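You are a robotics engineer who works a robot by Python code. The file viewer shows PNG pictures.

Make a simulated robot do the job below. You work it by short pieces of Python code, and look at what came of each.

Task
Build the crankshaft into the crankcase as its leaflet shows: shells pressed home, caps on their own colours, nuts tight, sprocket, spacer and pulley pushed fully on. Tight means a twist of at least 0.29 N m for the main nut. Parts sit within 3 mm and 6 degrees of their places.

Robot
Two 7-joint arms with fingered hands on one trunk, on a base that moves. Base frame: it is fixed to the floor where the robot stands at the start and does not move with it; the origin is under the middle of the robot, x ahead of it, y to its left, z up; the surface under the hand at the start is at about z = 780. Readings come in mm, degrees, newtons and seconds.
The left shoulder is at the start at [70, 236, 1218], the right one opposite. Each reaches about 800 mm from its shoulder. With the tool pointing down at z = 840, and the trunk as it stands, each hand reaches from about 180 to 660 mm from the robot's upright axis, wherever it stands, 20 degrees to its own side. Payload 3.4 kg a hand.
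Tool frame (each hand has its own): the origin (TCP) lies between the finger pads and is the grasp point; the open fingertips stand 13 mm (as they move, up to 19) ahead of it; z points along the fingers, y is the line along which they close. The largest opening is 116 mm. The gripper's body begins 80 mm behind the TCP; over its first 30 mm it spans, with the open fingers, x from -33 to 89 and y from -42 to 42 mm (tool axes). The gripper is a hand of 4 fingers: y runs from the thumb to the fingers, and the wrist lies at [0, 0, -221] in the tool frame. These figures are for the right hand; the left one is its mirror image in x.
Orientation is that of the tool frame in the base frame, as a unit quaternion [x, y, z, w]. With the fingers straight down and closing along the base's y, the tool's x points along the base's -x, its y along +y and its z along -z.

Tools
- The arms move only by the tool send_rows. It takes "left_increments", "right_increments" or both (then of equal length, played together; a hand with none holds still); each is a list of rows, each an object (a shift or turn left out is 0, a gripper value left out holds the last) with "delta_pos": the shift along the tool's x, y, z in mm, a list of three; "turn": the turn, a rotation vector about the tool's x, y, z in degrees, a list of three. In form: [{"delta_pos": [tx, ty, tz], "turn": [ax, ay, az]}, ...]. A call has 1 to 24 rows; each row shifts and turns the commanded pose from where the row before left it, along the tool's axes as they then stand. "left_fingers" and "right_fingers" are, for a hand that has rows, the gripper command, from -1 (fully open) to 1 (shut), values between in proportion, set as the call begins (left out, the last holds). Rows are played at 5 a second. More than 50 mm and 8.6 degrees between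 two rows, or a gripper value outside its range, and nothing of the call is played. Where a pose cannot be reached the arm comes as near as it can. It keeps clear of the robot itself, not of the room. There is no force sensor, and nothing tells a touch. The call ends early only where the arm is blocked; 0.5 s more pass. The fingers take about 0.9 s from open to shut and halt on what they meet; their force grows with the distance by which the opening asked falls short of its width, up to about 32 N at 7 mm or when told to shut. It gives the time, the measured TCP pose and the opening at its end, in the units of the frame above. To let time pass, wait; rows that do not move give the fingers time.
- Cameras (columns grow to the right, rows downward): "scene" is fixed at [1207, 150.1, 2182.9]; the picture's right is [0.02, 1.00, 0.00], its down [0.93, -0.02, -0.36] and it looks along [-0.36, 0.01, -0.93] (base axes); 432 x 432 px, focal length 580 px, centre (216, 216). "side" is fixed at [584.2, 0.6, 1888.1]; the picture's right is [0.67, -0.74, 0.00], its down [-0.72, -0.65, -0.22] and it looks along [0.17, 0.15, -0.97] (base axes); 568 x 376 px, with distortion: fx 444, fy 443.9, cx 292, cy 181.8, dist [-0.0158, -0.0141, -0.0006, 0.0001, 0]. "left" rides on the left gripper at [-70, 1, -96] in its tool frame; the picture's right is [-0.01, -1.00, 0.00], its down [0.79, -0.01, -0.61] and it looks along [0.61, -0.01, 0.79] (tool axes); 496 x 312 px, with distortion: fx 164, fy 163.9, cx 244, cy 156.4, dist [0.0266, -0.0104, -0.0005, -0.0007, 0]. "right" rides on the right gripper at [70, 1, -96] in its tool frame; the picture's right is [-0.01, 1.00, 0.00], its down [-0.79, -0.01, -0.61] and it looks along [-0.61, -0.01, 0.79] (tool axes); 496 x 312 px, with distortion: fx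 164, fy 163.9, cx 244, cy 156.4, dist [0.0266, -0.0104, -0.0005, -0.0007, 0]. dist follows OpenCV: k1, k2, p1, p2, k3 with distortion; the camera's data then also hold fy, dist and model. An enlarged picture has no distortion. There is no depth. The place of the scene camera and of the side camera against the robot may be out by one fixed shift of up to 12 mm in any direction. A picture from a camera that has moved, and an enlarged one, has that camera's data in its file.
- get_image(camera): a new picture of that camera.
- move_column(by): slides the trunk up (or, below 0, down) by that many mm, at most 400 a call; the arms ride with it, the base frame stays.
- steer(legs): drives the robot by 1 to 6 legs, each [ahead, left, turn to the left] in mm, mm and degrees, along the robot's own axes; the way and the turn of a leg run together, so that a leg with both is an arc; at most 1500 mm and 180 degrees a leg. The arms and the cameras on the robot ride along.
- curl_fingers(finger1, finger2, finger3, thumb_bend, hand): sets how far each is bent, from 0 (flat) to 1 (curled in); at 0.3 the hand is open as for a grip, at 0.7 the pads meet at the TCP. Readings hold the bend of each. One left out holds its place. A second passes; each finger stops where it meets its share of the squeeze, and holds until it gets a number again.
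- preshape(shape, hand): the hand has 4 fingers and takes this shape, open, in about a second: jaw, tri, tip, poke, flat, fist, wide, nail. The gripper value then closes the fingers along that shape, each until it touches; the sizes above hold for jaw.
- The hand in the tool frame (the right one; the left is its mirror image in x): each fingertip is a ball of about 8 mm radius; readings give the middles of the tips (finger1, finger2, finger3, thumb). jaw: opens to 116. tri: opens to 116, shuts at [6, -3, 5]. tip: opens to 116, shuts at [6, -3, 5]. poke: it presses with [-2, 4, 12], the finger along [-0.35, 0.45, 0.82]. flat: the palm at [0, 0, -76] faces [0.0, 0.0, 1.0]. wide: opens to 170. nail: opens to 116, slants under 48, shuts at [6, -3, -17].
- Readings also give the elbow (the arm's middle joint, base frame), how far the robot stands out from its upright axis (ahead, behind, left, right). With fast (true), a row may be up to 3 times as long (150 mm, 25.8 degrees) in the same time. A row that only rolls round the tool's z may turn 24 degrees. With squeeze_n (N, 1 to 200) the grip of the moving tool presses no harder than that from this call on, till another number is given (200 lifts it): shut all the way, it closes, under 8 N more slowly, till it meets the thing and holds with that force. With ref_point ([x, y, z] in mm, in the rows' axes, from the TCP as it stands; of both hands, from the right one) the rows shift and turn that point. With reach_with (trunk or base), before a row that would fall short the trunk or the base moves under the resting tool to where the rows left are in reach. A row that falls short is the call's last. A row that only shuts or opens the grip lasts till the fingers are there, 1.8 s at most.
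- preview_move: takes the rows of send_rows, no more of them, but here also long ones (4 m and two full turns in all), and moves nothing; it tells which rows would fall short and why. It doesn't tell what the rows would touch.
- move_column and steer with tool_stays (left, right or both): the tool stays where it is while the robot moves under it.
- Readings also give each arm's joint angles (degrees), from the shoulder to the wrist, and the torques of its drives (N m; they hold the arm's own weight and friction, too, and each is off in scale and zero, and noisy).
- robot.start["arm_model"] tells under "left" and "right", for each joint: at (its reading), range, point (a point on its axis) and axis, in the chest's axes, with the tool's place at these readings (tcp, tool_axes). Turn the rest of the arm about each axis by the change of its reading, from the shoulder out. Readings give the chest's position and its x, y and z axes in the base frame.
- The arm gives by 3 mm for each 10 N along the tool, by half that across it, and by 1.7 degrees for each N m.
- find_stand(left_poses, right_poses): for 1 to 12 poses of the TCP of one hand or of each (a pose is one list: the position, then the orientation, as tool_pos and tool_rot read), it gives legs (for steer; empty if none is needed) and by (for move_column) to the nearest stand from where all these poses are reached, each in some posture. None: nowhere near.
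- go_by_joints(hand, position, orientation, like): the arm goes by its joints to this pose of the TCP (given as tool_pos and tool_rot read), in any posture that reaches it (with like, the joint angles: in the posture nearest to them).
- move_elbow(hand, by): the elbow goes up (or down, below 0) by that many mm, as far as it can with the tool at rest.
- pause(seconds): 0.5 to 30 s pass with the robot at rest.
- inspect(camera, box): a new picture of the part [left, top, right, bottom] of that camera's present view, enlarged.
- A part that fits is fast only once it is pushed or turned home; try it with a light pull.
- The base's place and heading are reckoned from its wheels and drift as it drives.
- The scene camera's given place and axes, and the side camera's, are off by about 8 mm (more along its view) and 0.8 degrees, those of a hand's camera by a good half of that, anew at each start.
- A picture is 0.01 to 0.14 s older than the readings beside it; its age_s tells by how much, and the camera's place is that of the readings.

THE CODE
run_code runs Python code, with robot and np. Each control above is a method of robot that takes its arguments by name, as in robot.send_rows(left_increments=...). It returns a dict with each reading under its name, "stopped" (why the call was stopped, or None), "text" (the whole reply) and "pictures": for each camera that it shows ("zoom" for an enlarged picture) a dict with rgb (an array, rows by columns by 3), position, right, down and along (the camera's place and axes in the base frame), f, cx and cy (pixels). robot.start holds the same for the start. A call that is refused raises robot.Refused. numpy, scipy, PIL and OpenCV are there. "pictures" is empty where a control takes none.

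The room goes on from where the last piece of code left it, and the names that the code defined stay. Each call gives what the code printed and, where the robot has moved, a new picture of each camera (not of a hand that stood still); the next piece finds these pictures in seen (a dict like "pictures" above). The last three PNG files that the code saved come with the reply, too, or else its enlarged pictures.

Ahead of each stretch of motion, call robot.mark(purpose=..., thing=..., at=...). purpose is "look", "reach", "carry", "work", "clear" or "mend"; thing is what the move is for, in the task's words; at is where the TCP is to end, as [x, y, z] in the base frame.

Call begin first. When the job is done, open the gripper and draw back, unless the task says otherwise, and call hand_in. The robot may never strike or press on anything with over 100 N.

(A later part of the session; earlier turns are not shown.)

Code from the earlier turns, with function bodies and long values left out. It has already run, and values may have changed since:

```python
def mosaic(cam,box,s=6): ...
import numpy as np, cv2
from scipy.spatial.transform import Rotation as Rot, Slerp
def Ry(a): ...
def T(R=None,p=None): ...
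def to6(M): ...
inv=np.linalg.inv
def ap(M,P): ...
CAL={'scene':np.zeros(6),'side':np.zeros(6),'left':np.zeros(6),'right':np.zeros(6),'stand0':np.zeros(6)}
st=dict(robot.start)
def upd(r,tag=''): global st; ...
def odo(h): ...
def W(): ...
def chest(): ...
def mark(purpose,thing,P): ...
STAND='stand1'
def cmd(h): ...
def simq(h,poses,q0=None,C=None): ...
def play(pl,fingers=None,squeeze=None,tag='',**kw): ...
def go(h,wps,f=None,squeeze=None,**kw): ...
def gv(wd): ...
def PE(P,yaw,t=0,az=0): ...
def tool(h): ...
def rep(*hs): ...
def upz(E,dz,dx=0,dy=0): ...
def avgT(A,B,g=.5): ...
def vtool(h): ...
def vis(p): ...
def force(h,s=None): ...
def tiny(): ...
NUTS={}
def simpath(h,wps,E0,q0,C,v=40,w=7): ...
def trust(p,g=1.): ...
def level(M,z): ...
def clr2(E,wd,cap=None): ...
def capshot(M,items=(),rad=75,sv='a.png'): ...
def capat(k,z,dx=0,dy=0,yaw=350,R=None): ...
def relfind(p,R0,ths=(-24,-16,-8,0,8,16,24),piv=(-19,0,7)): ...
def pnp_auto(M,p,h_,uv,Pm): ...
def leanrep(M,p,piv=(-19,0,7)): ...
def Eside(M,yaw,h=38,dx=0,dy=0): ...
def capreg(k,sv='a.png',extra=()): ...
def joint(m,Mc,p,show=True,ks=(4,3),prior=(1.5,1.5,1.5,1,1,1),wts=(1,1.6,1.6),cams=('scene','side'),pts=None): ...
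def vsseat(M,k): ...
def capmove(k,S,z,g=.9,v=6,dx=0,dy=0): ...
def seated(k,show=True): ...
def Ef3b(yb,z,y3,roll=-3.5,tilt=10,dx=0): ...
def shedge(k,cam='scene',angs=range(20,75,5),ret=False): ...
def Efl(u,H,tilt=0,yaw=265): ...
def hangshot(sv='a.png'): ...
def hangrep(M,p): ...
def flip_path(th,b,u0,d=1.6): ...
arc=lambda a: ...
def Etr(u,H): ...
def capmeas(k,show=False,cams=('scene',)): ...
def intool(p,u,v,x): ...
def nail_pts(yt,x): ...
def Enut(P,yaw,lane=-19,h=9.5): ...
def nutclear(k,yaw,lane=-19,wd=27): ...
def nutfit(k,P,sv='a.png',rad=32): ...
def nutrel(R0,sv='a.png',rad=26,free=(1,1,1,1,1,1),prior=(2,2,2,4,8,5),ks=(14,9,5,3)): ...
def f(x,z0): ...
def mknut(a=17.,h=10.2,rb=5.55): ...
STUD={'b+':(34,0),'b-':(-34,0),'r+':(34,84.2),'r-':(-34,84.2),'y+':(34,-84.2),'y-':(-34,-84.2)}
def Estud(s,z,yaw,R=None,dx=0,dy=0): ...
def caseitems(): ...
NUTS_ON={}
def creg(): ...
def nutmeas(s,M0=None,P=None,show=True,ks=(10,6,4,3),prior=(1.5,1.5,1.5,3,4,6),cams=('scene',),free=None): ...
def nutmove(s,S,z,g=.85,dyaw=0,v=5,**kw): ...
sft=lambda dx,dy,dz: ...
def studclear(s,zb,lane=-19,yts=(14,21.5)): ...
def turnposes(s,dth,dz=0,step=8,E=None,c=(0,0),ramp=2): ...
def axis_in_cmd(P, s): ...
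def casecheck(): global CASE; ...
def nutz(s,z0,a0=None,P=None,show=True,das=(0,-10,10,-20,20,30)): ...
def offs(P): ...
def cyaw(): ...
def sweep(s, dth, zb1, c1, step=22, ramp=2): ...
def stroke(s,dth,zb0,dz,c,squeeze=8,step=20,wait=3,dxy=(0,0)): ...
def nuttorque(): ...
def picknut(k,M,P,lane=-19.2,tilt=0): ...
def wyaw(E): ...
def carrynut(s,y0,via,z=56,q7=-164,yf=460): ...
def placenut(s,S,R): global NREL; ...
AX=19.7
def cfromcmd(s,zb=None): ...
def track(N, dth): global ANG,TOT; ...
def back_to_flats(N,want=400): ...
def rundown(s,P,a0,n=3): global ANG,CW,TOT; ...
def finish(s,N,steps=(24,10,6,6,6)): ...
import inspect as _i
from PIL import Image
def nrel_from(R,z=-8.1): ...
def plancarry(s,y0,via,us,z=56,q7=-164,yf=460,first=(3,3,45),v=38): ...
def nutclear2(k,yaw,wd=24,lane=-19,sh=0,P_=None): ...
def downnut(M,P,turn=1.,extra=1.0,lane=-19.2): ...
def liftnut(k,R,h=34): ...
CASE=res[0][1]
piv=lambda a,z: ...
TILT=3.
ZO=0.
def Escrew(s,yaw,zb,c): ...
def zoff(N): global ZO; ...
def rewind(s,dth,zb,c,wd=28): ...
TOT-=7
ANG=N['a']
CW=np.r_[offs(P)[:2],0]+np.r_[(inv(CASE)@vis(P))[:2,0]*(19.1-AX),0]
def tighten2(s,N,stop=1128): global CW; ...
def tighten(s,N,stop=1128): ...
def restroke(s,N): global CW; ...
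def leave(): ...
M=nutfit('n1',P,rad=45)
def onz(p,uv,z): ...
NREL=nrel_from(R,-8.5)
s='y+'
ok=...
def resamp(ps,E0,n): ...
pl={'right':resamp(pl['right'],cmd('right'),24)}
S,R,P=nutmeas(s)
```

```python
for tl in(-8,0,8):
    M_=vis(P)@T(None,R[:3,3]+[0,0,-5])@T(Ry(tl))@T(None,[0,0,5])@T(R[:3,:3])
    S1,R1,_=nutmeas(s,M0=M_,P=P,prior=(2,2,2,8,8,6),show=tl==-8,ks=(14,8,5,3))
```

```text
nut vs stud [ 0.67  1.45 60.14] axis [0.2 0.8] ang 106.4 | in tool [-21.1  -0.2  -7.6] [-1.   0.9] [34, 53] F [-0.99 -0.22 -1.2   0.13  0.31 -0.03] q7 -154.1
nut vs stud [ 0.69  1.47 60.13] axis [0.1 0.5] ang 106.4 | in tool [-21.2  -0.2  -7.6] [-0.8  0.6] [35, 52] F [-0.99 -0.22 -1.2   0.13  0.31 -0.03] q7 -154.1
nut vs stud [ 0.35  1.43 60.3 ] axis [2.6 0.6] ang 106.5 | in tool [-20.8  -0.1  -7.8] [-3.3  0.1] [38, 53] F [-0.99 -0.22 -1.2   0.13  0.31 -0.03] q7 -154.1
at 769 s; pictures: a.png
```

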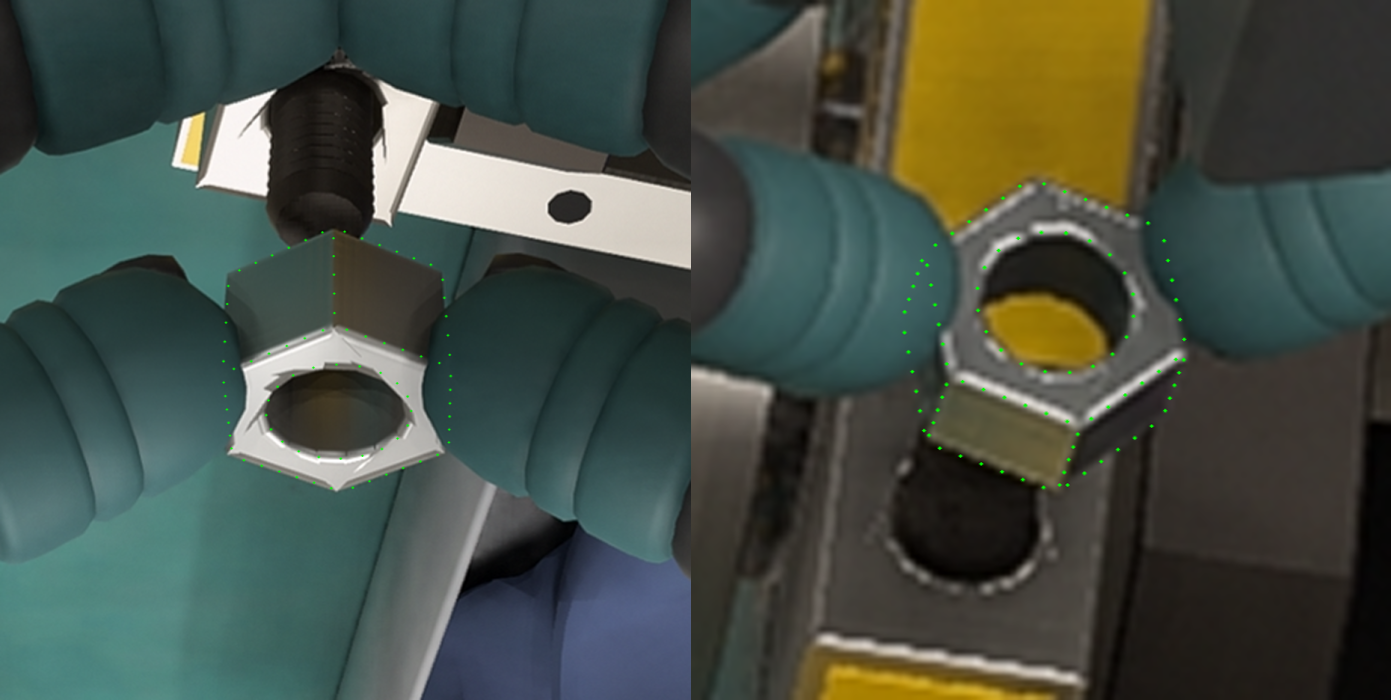

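```python
S,R,P=placenut(s,S,R)
```

```text
nut vs stud [-0.52  1.6  53.91] axis [0.4 0.5] ang 106.3 | in tool [-20.8  -0.2  -7.9] [-0.9  0.5] [43, 55] F [ 0.47  1.    0.78  0.13 -0.1   0.05] q7 -153.9
Traceback (most recent call last):
  File "code338", line 1, in <module>
    S,R,P=placenut(s,S,R)
          ~~~~~~~~^^^^^^^
  File "code287", line 4, in placenut
    e=S[:2,3];assert np.abs(e).max()<1.6
                     ^^^^^^^^^^^^^^^^^^^
AssertionError
at 771 s; pictures: scene, right, side, 5542_zoom.png, 5543_zoom.png, 5544_zoom.png
```

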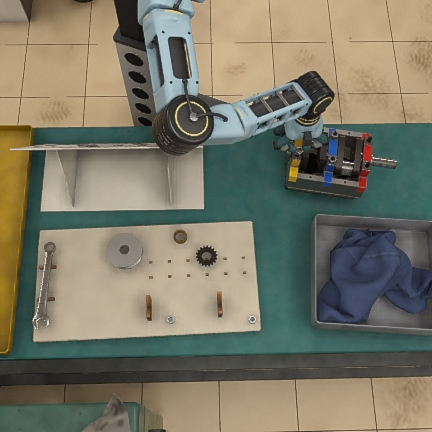

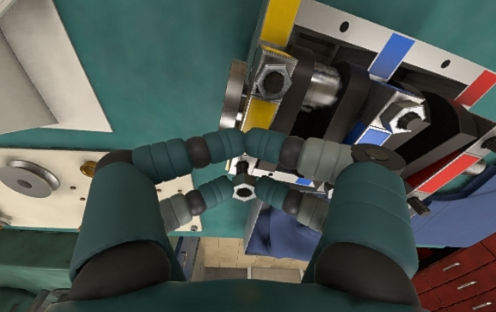

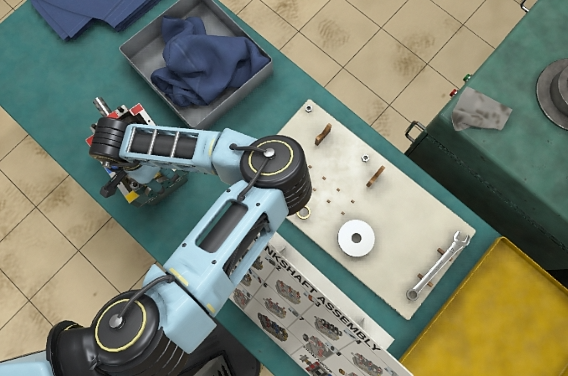

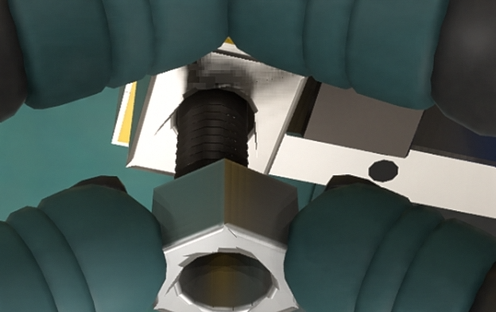

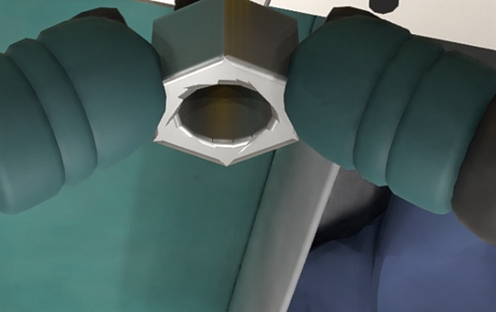

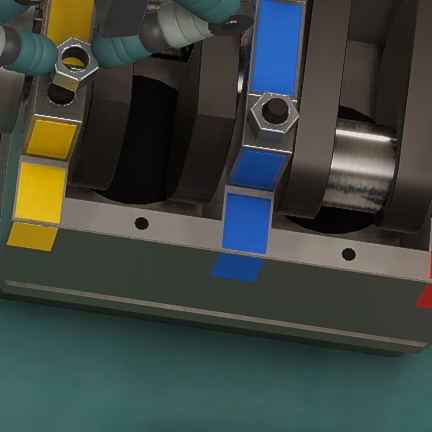

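```python
def placenut(s,S,R):
    global NREL
    NREL=R.copy()
    for it in range(3):
        nutmove(s,S,52.6,g=.95,v=3);S,R,P=nutmeas(s,show=False);e=S[:2,3]
        if np.abs(e).max()<1.4: break
    assert np.abs(e).max()<1.6
    So=CASE@T(None,[*STUD[s],0]);E=cmd('right');sf=lambda d:So@T(None,d)@inv(So)@E
    go('right',[(sf([*(-.9*e),min(0,52-S[2,3])]),1.2),(sf([*(-.9*e),46-S[2,3]]),3)],sm=.3);S,R,P=nutmeas(s,show=False)
    assert S[2,3]<47.5
    nutmove(s,S,38.8,g=.6,v=3.5);S,R,P=nutmeas(s);assert S[2,3]<41
    return S,R,P
S,R,P=nutmeas(s,show=False);S,R,P=placenut(s,S,R)
```

```text
nut vs stud [-0.54  1.6  53.91] axis [0.4 0.7] ang 106.2 | in tool [-20.7  -0.2  -8. ] [-1.   0.7] [42, 54] F [ 0.47  1.    0.78  0.13 -0.1   0.05] q7 -153.9
nut vs stud [-0.29 -0.26 51.42] axis [2.9 1. ] ang 106.1 | in tool [-20.5  -0.2  -8.1] [-3.4  0.3] [45, 54] F [-0.83 -1.93 -0.12 -0.49  0.19 -0.01] q7 -153.9
nut vs stud [ 0.43 -0.52 45.48] axis [0.4 0.7] ang 106.3 | in tool [-20.7  -0.2  -8.1] [-0.9  0.8] [47, 55] F [ 0.08  1.41  0.95  0.26 -0.    0.02] q7 -154.0
nut vs stud [ 0.28 -0.   40.04] axis [-1.3  0.1] ang 106.1 | in tool [-20.9  -0.1  -8.3] [0.8 0.7] [44, 55] F [ 0.52 -0.08  1.31  0.18 -0.03 -0.02] q7 -153.9
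at 773 s; pictures: scene, right, side, a.png
```

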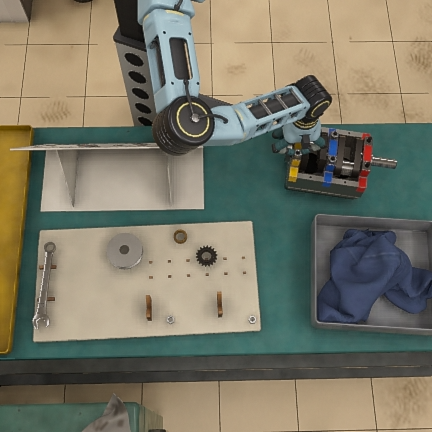

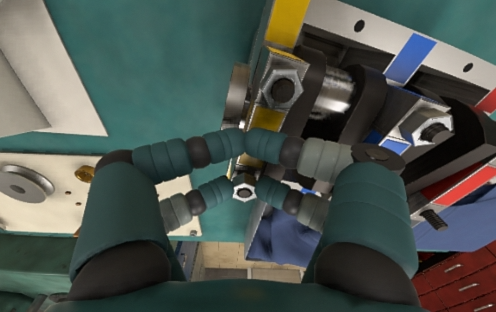

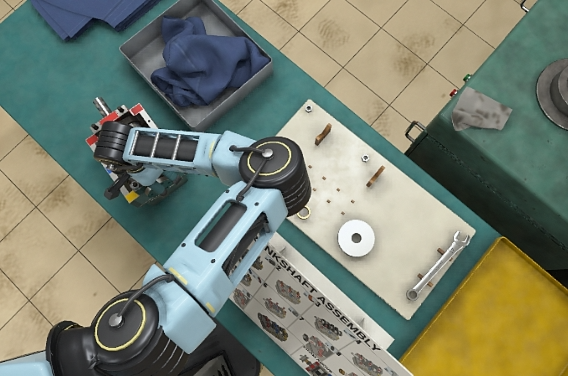

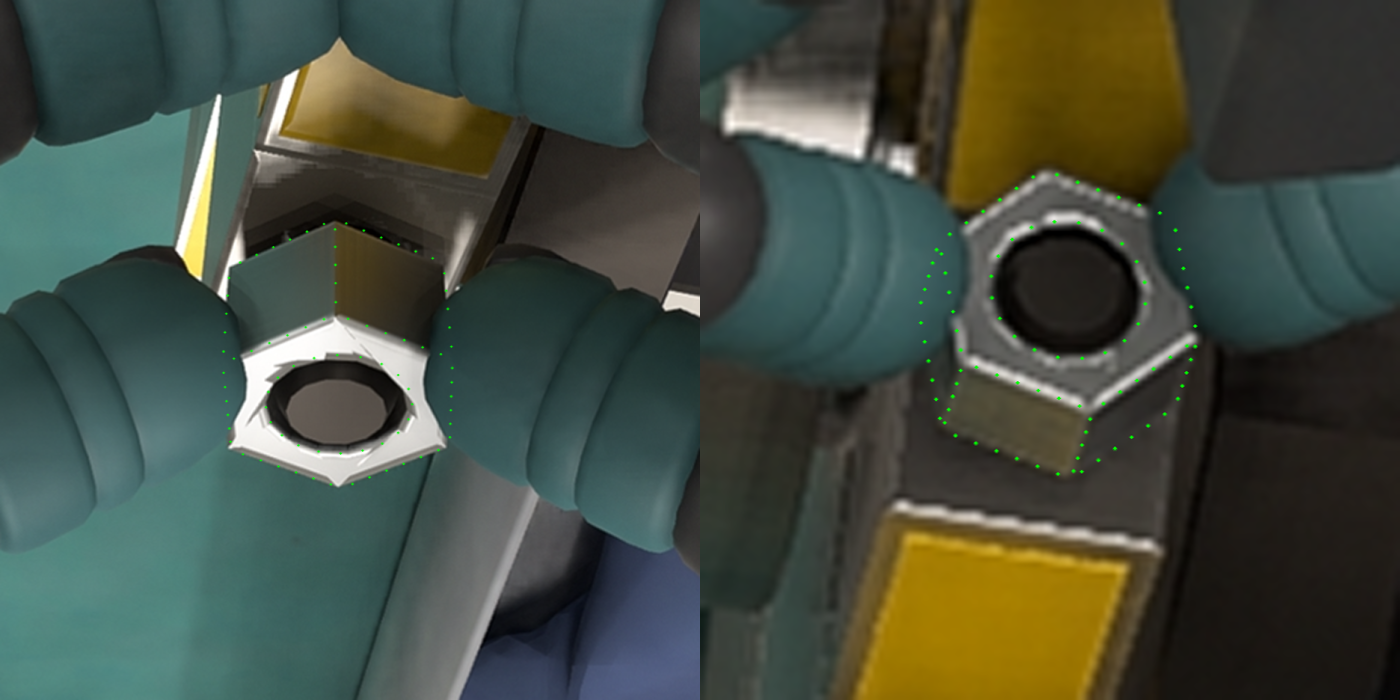

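```python
def rundown(s,P,a0,R,n=3):
    global TOT,ANG,CW,TILT,AX,ZO
    TOT=0;ANG=a0;mark('work','main nut',cmd('right')[:3,3]);TILT=0.;AX=float(np.clip(-R[0,3]+.4,18.5,21.2))
    E=vis(P);CW=np.r_[offs(P)[:2],0]+np.r_[(inv(CASE)@E)[:2,0]*(-R[0,3]-AX)*.5,0];ZO=offs(P)[2]+.5;print('c',CW.round(1),ZO.round(1))
    dth=164-st['right_joint angles'][6];_,zb=cfromcmd(s)
    r=play({'right':sweep(s,-dth,zb-.9,CW,16)},squeeze=10,fast=True);assert not r.get('stopped')
    N=nutz(s,39,show=False);track(N,dth);TILT=3.;AX=19.7
    assert abs(N['z']-(40.3-TOT/240))<.6
    for i in range(n-1): N=restroke(s,N);rep('right')
    return N
N=rundown(s,P,106.1,R)
```

```text
c [ 0.4 -1.9  0. ] -0.9
nut z 39.03 ang 31.0 vs hand 3.5 (hand 147.5) n 54 23 tip shift [-0.1 -0.3] | ball z [47.8 48.2] | axis in tool [-20.7  -0.4] F [ 0.69 -1.64 -2.24 -0.24 -0.35  0.07] q7 159.2 t7 0.15
   total 315  expected z 38.99
nut z 39.07 ang 30.3 vs hand -0.3 (hand 90.6) n 46 24 tip shift [-0.1 -0.3] | ball z [49.1 47.3] | axis in tool [-19.3  -0.4] F [ 0.88  1.06 -0.04  0.29 -0.13 -0.03] q7 -143.1 t7 0.05
nut z 37.82 ang 33.7 vs hand 11.0 (hand 142.7) n 59 23 tip shift [ 0.2 -0.2] | ball z [46.2 46.9] | axis in tool [-18.7   0.3] F [-0.9  -0.07 -1.87  0.24  0.31  0.02] q7 161.4 t7 0.1
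   total 612  expected z 37.75
right [550.81 371.34 929.04] yaw 132.5 tilt 3.1 az -138 w 3.5 q [  38   64  -63  113 -115   80  161] elbow [ 657.   98. 1224.] leaf 157 lag [-1.13  0.34 -1.16 -0.04  0.06  0.37] t 789.3 cz 1326.4
nut z 37.97 ang 33.0 vs hand -0.7 (hand 93.7) n 39 21 tip shift [ 0.  -0.3] | ball z [45.6 45.1] | axis in tool [-17.9   0.5] F [ 0.9   0.57 -0.46  0.21 -0.09 -0.02] q7 -146.2 t7 0.06
nut z 36.43 ang 25.8 vs hand 3.3 (hand 142.5) n 50 21 tip shift [-0.5 -0.3] | ball z [46.4 45.3] | axis in tool [-19.5  -0.7] F [ 1.06 -0.6  -2.21 -0.18 -0.26  0.05] q7 161.7 t7 0.13
   total 920  expected z 36.47
right [549.1  372.96 930.09] yaw 132.2 tilt 3.2 az -138 w 2.6 q [  38   64  -62  112 -115   80  162] elbow [ 655.   99. 1221.] leaf 156 lag [-0.86  2.21 -1.69 -0.03  0.18  0.42] t 801.3 cz 1326.9
at 801 s; pictures: scene, right, side, a.png
```

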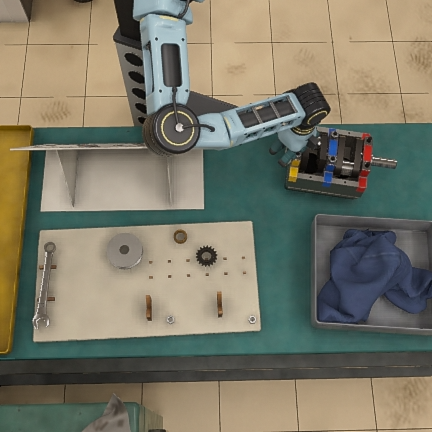

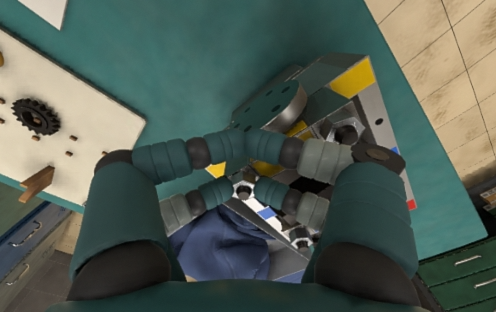

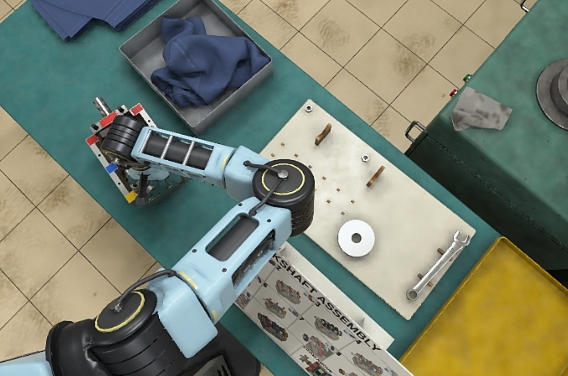

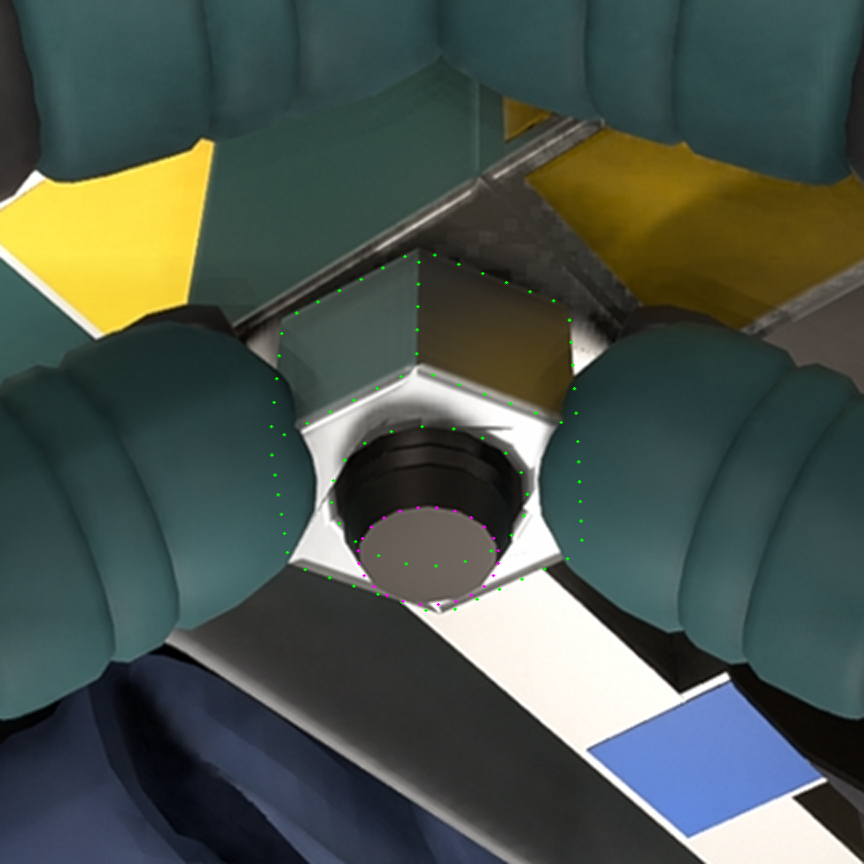

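```python
def finish(s,N,steps=None,goal=.425):
    t=nuttorque()
    for it in range(9):
        dth=steps[it] if steps else (24 if t<.17 else 14 if t<.25 else 9 if t<.33 else 6)
        if st['right_joint angles'][6]+dth>170: print('wrist at its end');break
        c=axis_in_cmd(N['P'],s);fz=force('right')[2];dz=-np.clip((4-fz)/2.5,0,1.5)
        a_=N['a'];play({'right':turnposes(s,dth,dz,step=8,c=c,ramp=1)});N=nutz(s,35.8);track(N,dth);t=nuttorque();adv=(a_-N['a']+20)%60-20;print('   T %.2f adv %.1f'%(t,adv))
        if t>goal or abs(N['da'])>15 or N['zb']>48 or (steps and it==len(steps)-1): break
    return N
N=tighten(s,N);casecheck();rep('right')
```

```text
nut z 37.21 ang 26.0 vs hand 0.3 (hand 25.8) n 48 5 tip shift [0. 0.] | ball z [48.2 47.4] | axis in tool [-18.    1.7] F [ 0.88  0.09 -0.07  0.14 -0.2  -0.06] q7 -78.7 t7 0.02
nut z 35.47 ang 30.9 vs hand 1.0 (hand -150.1) n 21 12 tip shift [-0.6 -0.3] | ball z [46.4 45.7] | axis in tool [-19.8  -0. ] F [-3.87 -1.41  0.3  -0.04  0.51  0.06] q7 93.8 t7 0.14
   total 1095  expected z 35.74
   T 0.03
nut z 35.68 ang 8.7 vs hand 2.4 (hand -173.7) n 32 24 tip shift [ 0.  -0.4] | ball z [45.3 45.3] | axis in tool [-19.4  -0. ] F [-0.24 -1.78  0.48  0.09  0.06  0.18] q7 117.1 t7 0.26
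   total 1117  expected z 35.64
   T 0.15 adv 22.2
nut z 35.79 ang 55.3 vs hand 12.7 (hand 162.6) n 33 21 tip shift [-0.1 -0.2] | ball z [45.1 45.5] | axis in tool [-19.9   0.6] F [-3.92 -0.92  6.19 -0.1   0.15  0.48] q7 140.9 t7 0.56
   total 1131  expected z 35.59
   T 0.46 adv 13.4
case moved [-0.67  1.    0.39]
right [555.93 367.95 927.04] yaw 152.6 tilt 2.7 az -126 w 2.9 q [  39   65  -64  112 -115   79  141] elbow [ 658.   95. 1225.] leaf 157 lag [-0.71  0.96 -5.6  -0.39 -0.34 -0.4 ] t 815.9 cz 1328.8
at 816 s; pictures: scene, right, side, a.png
```

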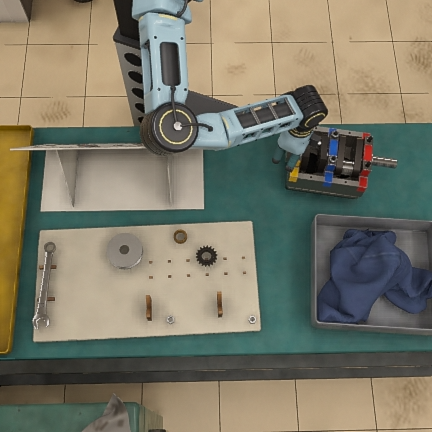

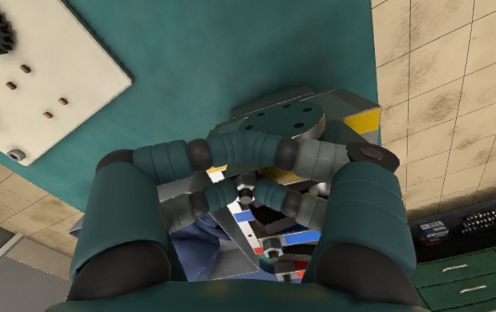

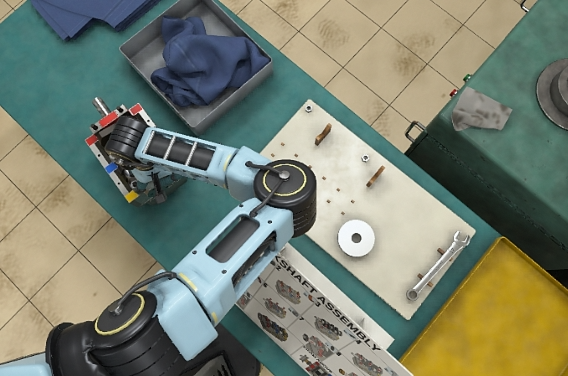

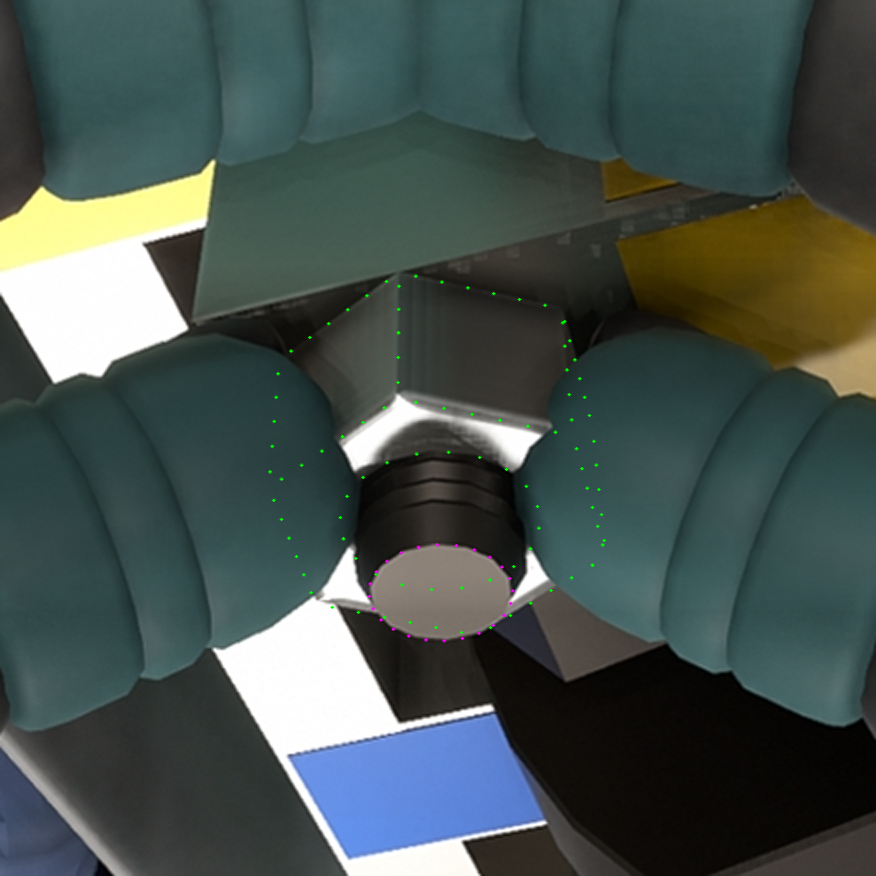

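```python
N=finish(s,N,steps=(5,));casecheck();tiny()
```

```text
nut z 35.63 ang 55.6 vs hand 19.5 (hand 156.2) n 12 24 tip shift [-0.5 -0.2] | ball z [42.8 42.1] | axis in tool [-28.1   0.8] F [-12.17  -0.64  -4.32  -0.06   0.18  -0.01] q7 147.0 t7 0.07
   total 1130  expected z 35.59
   T -0.02 adv -0.3
case moved [0.52 0.66 0.51]
at 817 s; pictures: scene, right, side, a.png, z.png
```

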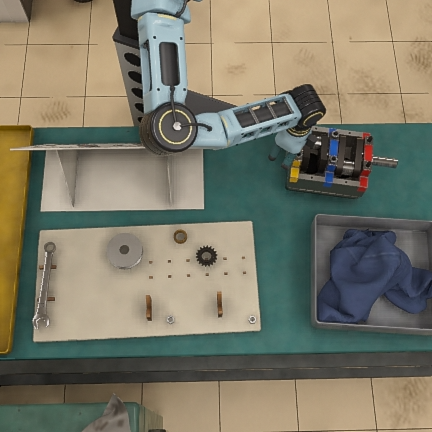

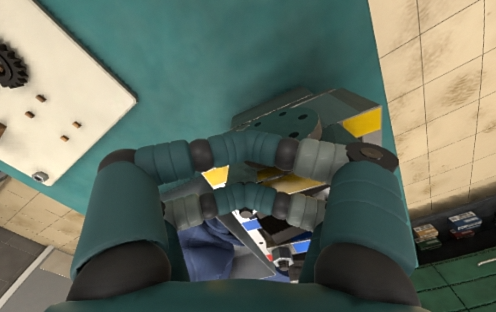

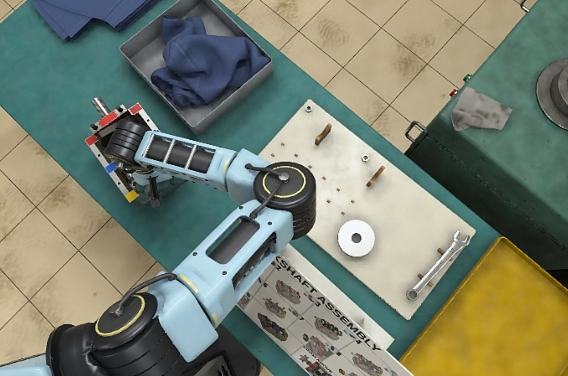

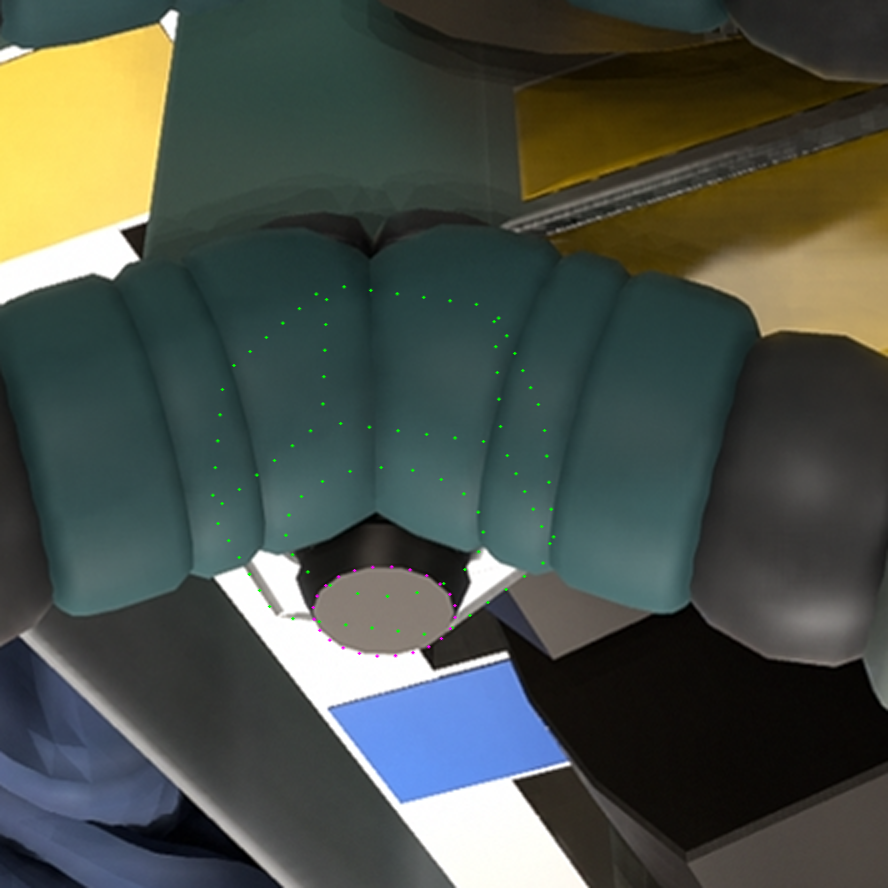

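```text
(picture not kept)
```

```python
mark('mend','main nut',cmd('right')[:3,3]);N=nutz(s,35.7,a0=55.5,show=False)
Ec=cmd('right');c_,z_=cfromcmd(s);print(c_,z_,CW,ZO)
E1=upz(Ec@T(None,[7,0,0]),4);E2=upz(E1,7)
G=Escrew(s,cyaw()+N['da']+6,46.6+ZO,CW);print(to6(inv(E2)@G).round(1))
play({'right':[E1,E2]});
play({'right':[E2,E2,avgT(E2,upz(G,4),.5),upz(G,4),upz(G,1.5),G]},{'right':gv(28)},fast=True);casecheck();N=nutz(s,35.7,a0=55.5);zoff(N);rep('right')
```

```text
nut z 35.64 ang 55.8 vs hand 19.6 (hand 156.2) n 10 24 tip shift [-0.5 -0.2] | ball z [42.9 42.2] | axis in tool [-28.2   0.8] F [-12.17  -0.64  -4.32  -0.06   0.18  -0.01] q7 147.0 t7 0.07
[-0.14 -3.44  0.  ] 37.94791687397644 [ 0.92 -0.74  0.  ] -2.225291872445368
[-12.   -8.8   4.3   1.3   0.  -25.6]
case moved [0.44 1.56 0.81]
nut z 35.82 ang 57.6 vs hand -3.0 (hand -179.4) n 70 23 tip shift [-0.4 -0.1] | ball z [46.1 45.9] | axis in tool [-21.3  -2. ] F [-0.98  0.23 -0.31  0.11  0.3   0.04] q7 121.1 t7 0.12
right [564.58 368.07 929.36] yaw 172.2 tilt 3.3 az -101 w 27.5 q [  40   65  -65  112 -115   80  121] elbow [ 659.  100. 1228.] leaf 161 lag [-1.25  0.21 -1.52 -0.22  0.28  0.56] t 821.7 cz 1328.1
at 822 s; pictures: scene, right, side, a.png
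```

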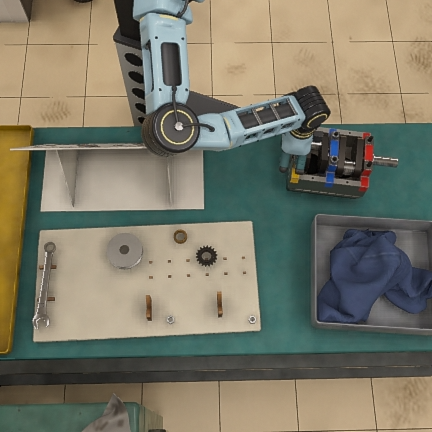

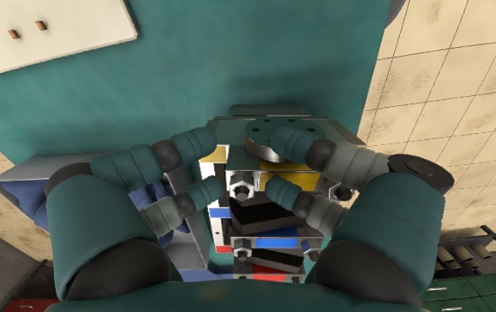

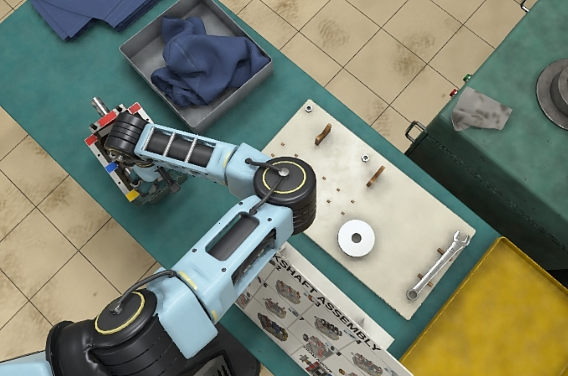

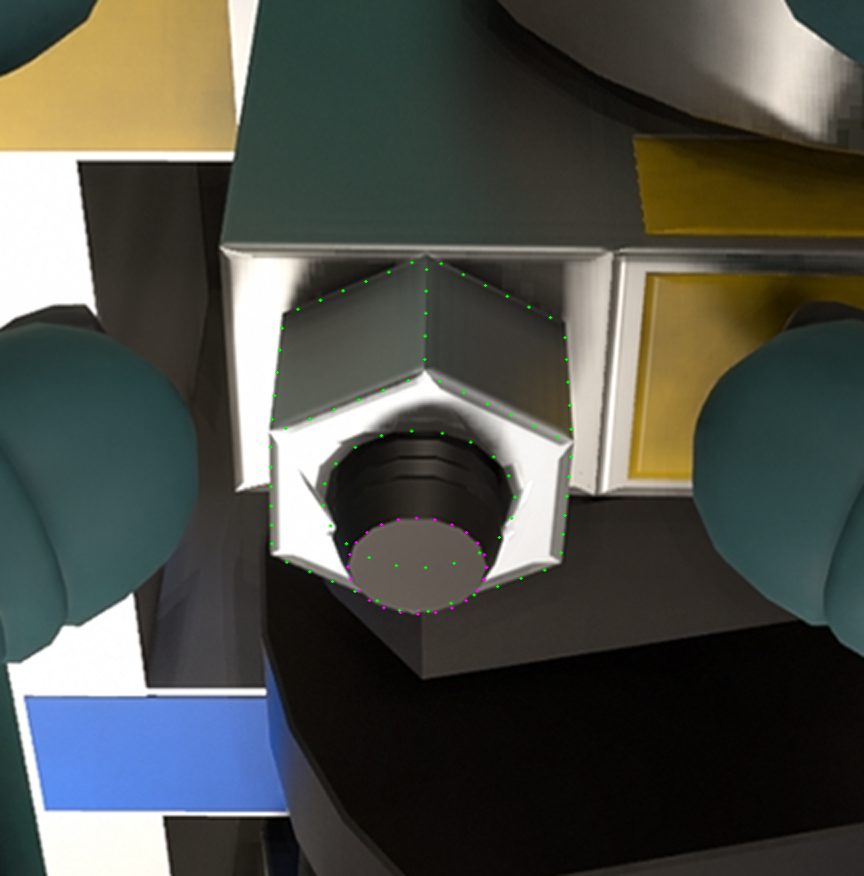

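```python
mark('work','main nut',cmd('right')[:3,3]);ANG=N['a']
d=N['ax']-[-18.9,-.3];E=cmd('right')@T(None,[*(.9*d),max(0,N['zb']-45.5)]);E2=E@T(None,[0,0,1.4])
play({'right':[E]*4+[avgT(E,E2,.5),E2,E2,E2]},{'right':1},200);N=nutz(s,35.7,a0=N['a'],show=False);print('T %.2f'%nuttorque())
N=finish(s,N,steps=(9,5),goal=.4);casecheck()
```

```text
nut z 35.84 ang 57.6 vs hand -3.1 (hand -179.4) n 42 24 tip shift [-0.3 -0.2] | ball z [45.  45.4] | axis in tool [-18.3  -0.3] F [ 0.28 -1.15 -0.58 -0.02 -0.03 -0.02] q7 120.7 t7 0.06
T -0.04
nut z 35.72 ang 57.2 vs hand 4.8 (hand 172.4) n 41 23 tip shift [-0.2 -0.1] | ball z [45.1 45.6] | axis in tool [-18.8  -0.2] F [-2.05  0.66  2.61  0.11  0.16  0.23] q7 129.2 t7 0.31
   total 1131  expected z 35.59
   T 0.24 adv 0.3
nut z 35.75 ang 57.1 vs hand 9.2 (hand 167.9) n 34 24 tip shift [0.  0.4] | ball z [46.  49.1] | axis in tool [-18.7   0.2] F [ 0.69 -0.66  5.65 -0.25 -0.14  0.31] q7 134.0 t7 0.39
   total 1131  expected z 35.59
   T 0.30 adv 0.2
case moved [-1.06  0.7  -0.17]
at 828 s; pictures: scene, right, side, a.png
```

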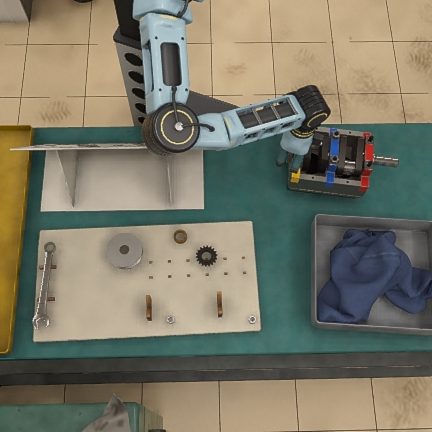

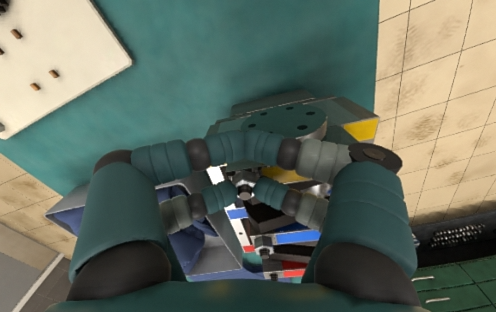

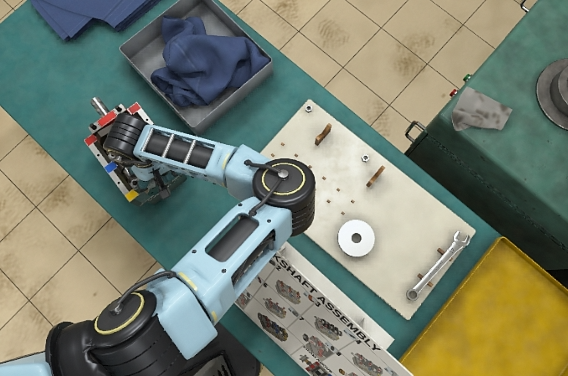

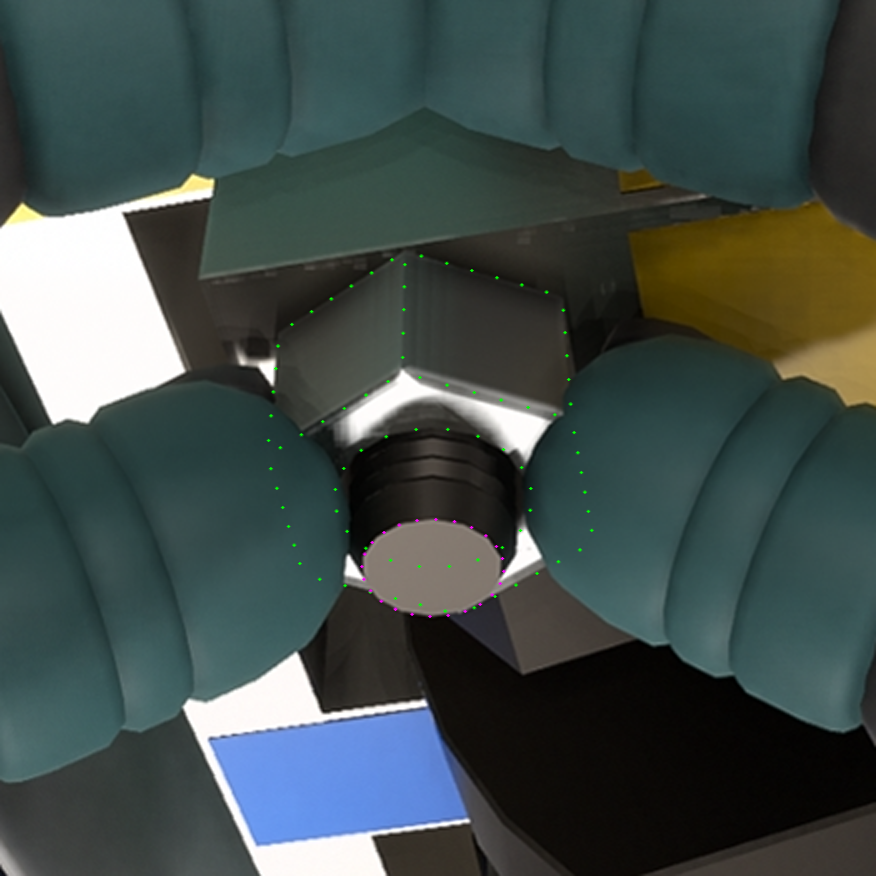

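```python
NUTS_ON['y+']=57.1
pL=mosaic('left',[200,0,496,312],4)
print(pL['rgb'].shape);Image.fromarray(np.clip(pL['rgb'],0,255).astype(np.uint8)).save('a.png')
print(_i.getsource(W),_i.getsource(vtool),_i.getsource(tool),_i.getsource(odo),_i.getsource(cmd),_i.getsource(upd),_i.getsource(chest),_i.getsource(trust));print(STAND,[k for k in CAL] if isinstance(CAL,dict) else type(CAL))
```

```text
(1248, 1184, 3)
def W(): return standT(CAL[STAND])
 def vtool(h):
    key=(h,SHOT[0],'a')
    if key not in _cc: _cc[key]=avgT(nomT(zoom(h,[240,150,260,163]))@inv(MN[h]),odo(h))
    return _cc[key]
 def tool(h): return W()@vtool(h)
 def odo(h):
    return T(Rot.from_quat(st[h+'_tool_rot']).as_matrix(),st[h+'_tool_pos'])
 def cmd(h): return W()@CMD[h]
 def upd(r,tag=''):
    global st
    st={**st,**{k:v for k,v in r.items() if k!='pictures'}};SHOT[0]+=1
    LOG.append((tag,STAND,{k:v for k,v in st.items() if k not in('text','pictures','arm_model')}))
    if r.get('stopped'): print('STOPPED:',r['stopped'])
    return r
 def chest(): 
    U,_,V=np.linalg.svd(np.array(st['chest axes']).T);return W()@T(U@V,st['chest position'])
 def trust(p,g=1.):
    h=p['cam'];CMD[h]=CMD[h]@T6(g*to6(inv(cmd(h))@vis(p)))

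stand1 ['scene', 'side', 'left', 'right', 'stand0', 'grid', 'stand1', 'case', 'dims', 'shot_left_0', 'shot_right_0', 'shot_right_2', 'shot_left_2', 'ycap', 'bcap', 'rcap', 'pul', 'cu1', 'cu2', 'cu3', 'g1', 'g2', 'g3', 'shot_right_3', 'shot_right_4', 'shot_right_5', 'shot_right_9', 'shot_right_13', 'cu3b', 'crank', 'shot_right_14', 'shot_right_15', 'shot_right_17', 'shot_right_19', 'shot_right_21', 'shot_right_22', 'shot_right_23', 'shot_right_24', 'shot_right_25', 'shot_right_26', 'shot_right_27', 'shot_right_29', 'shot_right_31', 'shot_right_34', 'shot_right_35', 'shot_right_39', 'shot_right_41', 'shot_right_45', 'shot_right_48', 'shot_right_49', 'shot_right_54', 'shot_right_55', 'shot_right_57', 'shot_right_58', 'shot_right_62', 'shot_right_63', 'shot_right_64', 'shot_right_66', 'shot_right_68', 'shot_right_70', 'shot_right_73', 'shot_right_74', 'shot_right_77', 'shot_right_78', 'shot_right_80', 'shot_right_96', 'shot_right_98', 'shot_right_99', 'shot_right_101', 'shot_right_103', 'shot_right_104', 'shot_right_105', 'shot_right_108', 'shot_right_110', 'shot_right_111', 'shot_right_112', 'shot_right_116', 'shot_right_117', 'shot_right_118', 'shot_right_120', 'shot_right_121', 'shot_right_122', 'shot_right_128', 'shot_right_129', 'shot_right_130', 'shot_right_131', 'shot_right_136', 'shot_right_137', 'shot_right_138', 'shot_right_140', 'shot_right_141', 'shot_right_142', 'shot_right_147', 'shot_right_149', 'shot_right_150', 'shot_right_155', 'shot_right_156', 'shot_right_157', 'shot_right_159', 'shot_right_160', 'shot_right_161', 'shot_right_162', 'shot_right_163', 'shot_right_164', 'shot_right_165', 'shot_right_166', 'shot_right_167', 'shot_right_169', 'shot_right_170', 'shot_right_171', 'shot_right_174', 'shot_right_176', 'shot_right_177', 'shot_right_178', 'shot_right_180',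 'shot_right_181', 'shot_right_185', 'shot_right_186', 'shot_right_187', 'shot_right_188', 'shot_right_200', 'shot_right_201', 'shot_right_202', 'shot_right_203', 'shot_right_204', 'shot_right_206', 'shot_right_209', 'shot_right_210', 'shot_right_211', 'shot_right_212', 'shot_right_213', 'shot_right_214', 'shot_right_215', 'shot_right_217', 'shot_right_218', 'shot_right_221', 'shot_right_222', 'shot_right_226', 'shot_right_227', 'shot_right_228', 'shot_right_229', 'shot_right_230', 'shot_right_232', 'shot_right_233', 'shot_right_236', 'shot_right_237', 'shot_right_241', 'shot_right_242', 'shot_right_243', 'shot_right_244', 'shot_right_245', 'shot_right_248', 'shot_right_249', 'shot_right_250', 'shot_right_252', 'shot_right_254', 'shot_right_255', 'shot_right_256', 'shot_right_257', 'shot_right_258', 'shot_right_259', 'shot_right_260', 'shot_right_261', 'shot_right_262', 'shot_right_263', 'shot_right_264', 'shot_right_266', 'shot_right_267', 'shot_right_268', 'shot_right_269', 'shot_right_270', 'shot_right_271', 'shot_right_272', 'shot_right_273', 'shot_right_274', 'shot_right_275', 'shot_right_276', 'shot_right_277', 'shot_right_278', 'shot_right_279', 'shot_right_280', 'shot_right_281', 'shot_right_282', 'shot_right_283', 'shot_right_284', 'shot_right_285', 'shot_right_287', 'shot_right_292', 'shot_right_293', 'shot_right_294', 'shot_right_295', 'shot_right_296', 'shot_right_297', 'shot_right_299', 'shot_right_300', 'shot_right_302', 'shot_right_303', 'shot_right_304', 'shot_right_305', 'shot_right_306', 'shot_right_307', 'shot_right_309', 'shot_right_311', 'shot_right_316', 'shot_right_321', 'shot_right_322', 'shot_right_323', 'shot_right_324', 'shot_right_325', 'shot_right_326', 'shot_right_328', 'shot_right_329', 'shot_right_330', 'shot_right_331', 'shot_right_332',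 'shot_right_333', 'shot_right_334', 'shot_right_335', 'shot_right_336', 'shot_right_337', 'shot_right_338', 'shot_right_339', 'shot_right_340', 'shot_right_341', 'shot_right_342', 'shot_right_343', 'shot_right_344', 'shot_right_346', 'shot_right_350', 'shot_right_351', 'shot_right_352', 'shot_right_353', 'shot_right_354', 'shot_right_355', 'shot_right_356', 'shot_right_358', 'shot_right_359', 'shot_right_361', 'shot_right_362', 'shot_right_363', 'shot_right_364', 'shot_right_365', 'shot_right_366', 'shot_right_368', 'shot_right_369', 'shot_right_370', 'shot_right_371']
at 828 s; pictures: a.png
```

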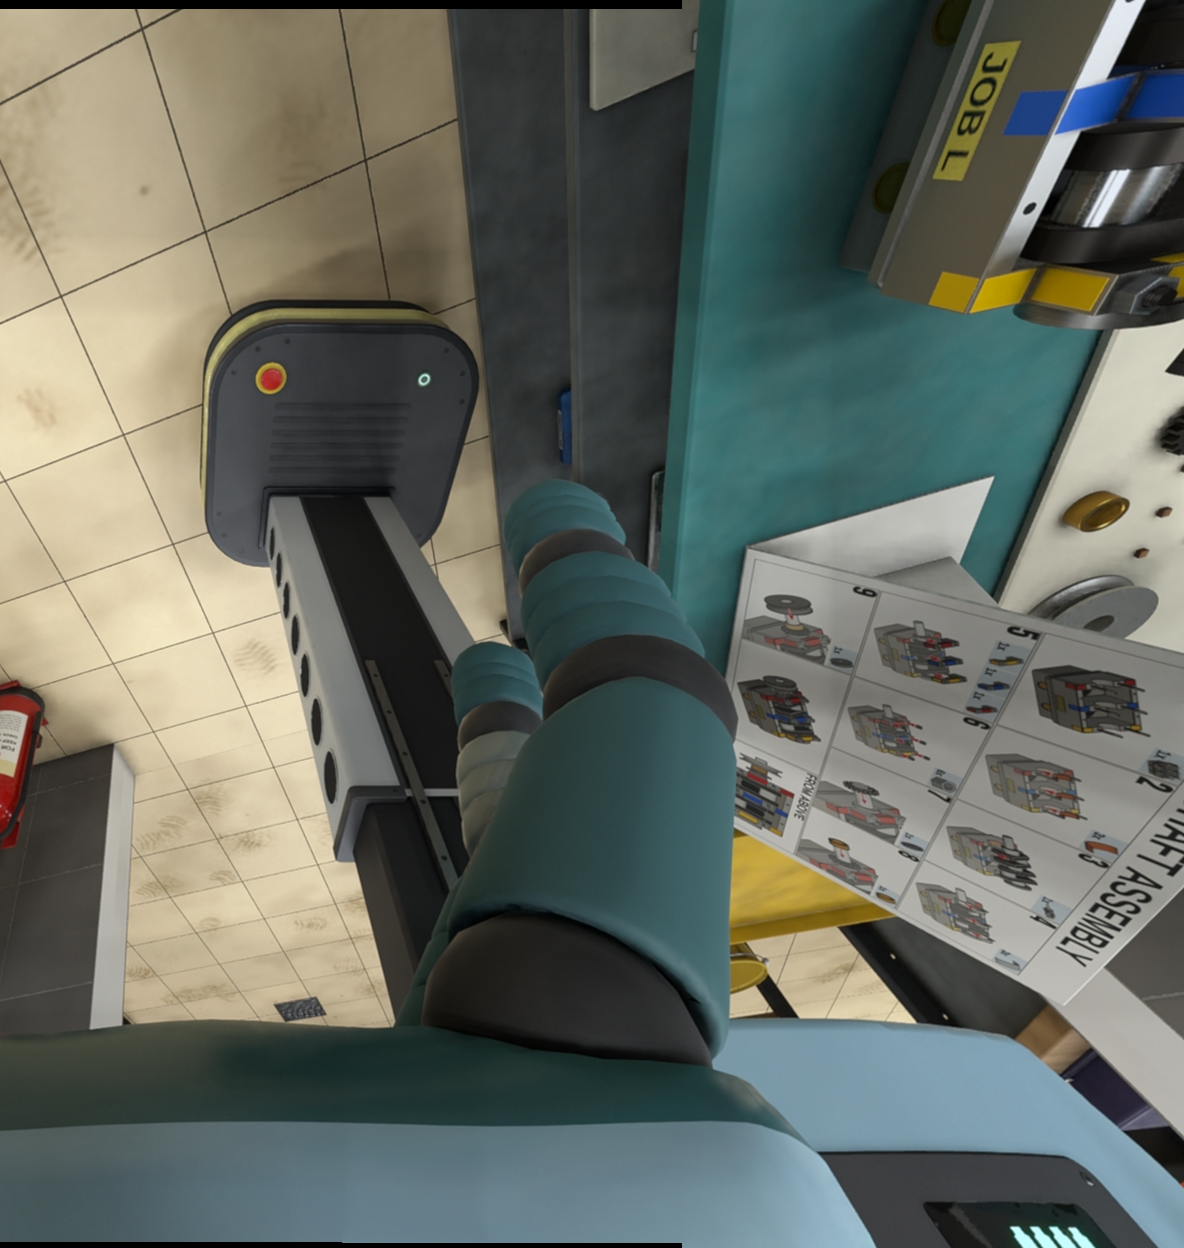

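```python
dzc=108;G=Enut(NUTS['n3'][:3,3],328);E0=upz(cmd('right'),44);print(nutclear2('n3',328))
wp=[(upz(E0,20,30,-10),25,14),(PE([700,330,1000],215),42,14),(PE([810,220,985],270),42,14),(upz(G,50+dzc,-14,12),36,14),(upz(G,28+dzc),14,14)]
q=simpath('right',wp,E0,None,chest())
C2=upz(chest(),-dzc);q2=simpath('right',[G],upz(G,28),q,C2)
s='r-'
for yf in(470,485):
    wp=[(upz(G,60),16,14),(PE([830,210,930],360),36,14),(PE([720,380,990],410),36,14),(Estud(s,82,yf),36,14),(Estud(s,56,yf),9,14)]
    q3=simpath('right',wp,G,q2,C2)
    ps=[PE(ap(CASE,[*STUD[s],45]),yf-d)@T(None,-NREL[:3,3]) for d in np.arange(0,330,15)];sq=simq('right',ps,q3,C2)
    print(s,'sweep leaf',round(min(x[3] for x in sq)),'q6',round(max(x[0][5] for x in sq)),'q4',round(max(x[0][3] for x in sq)),np.round(sq[-1][0]),np.round(sq[-1][1]))
```

```text
[('rest25', 25.2), ('rest196', 39.7), ('h2', 58.0)]
19 leaf 182 err 0.0 end [  35   79  -72   35  -64   63 -132] [ 666.   43. 1269.] margin [101  49  74  29  54  30  38]
3 leaf 97 err 0.0 end [  36   70  -72   21  -63   63 -138] [ 660.   71. 1129.] margin [101  70  75  19 101  52  34]
28 leaf 102 err 4.8 end [  87   34  -95   81  -92   83 -172] [ 610.  270. 1205.] margin [81 46 52 22 53 12  0]
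r- sweep leaf 187 q6 80 q4 82 [  94.   34. -106.   82.  -85.   77.  139.] [ 613.  267. 1227.]
28 leaf 102 err 28.5 end [  96   38 -106   94  -93   77 -171] [ 623.  254. 1237.] margin [71 46 41 22 56 12  1]
r- sweep leaf 191 q6 79 q4 94 [  97.   34. -111.   82.  -82.   74.  124.] [ 613.  267. 1237.]
at 828 s; pictures: none, as the robot has not moved
```

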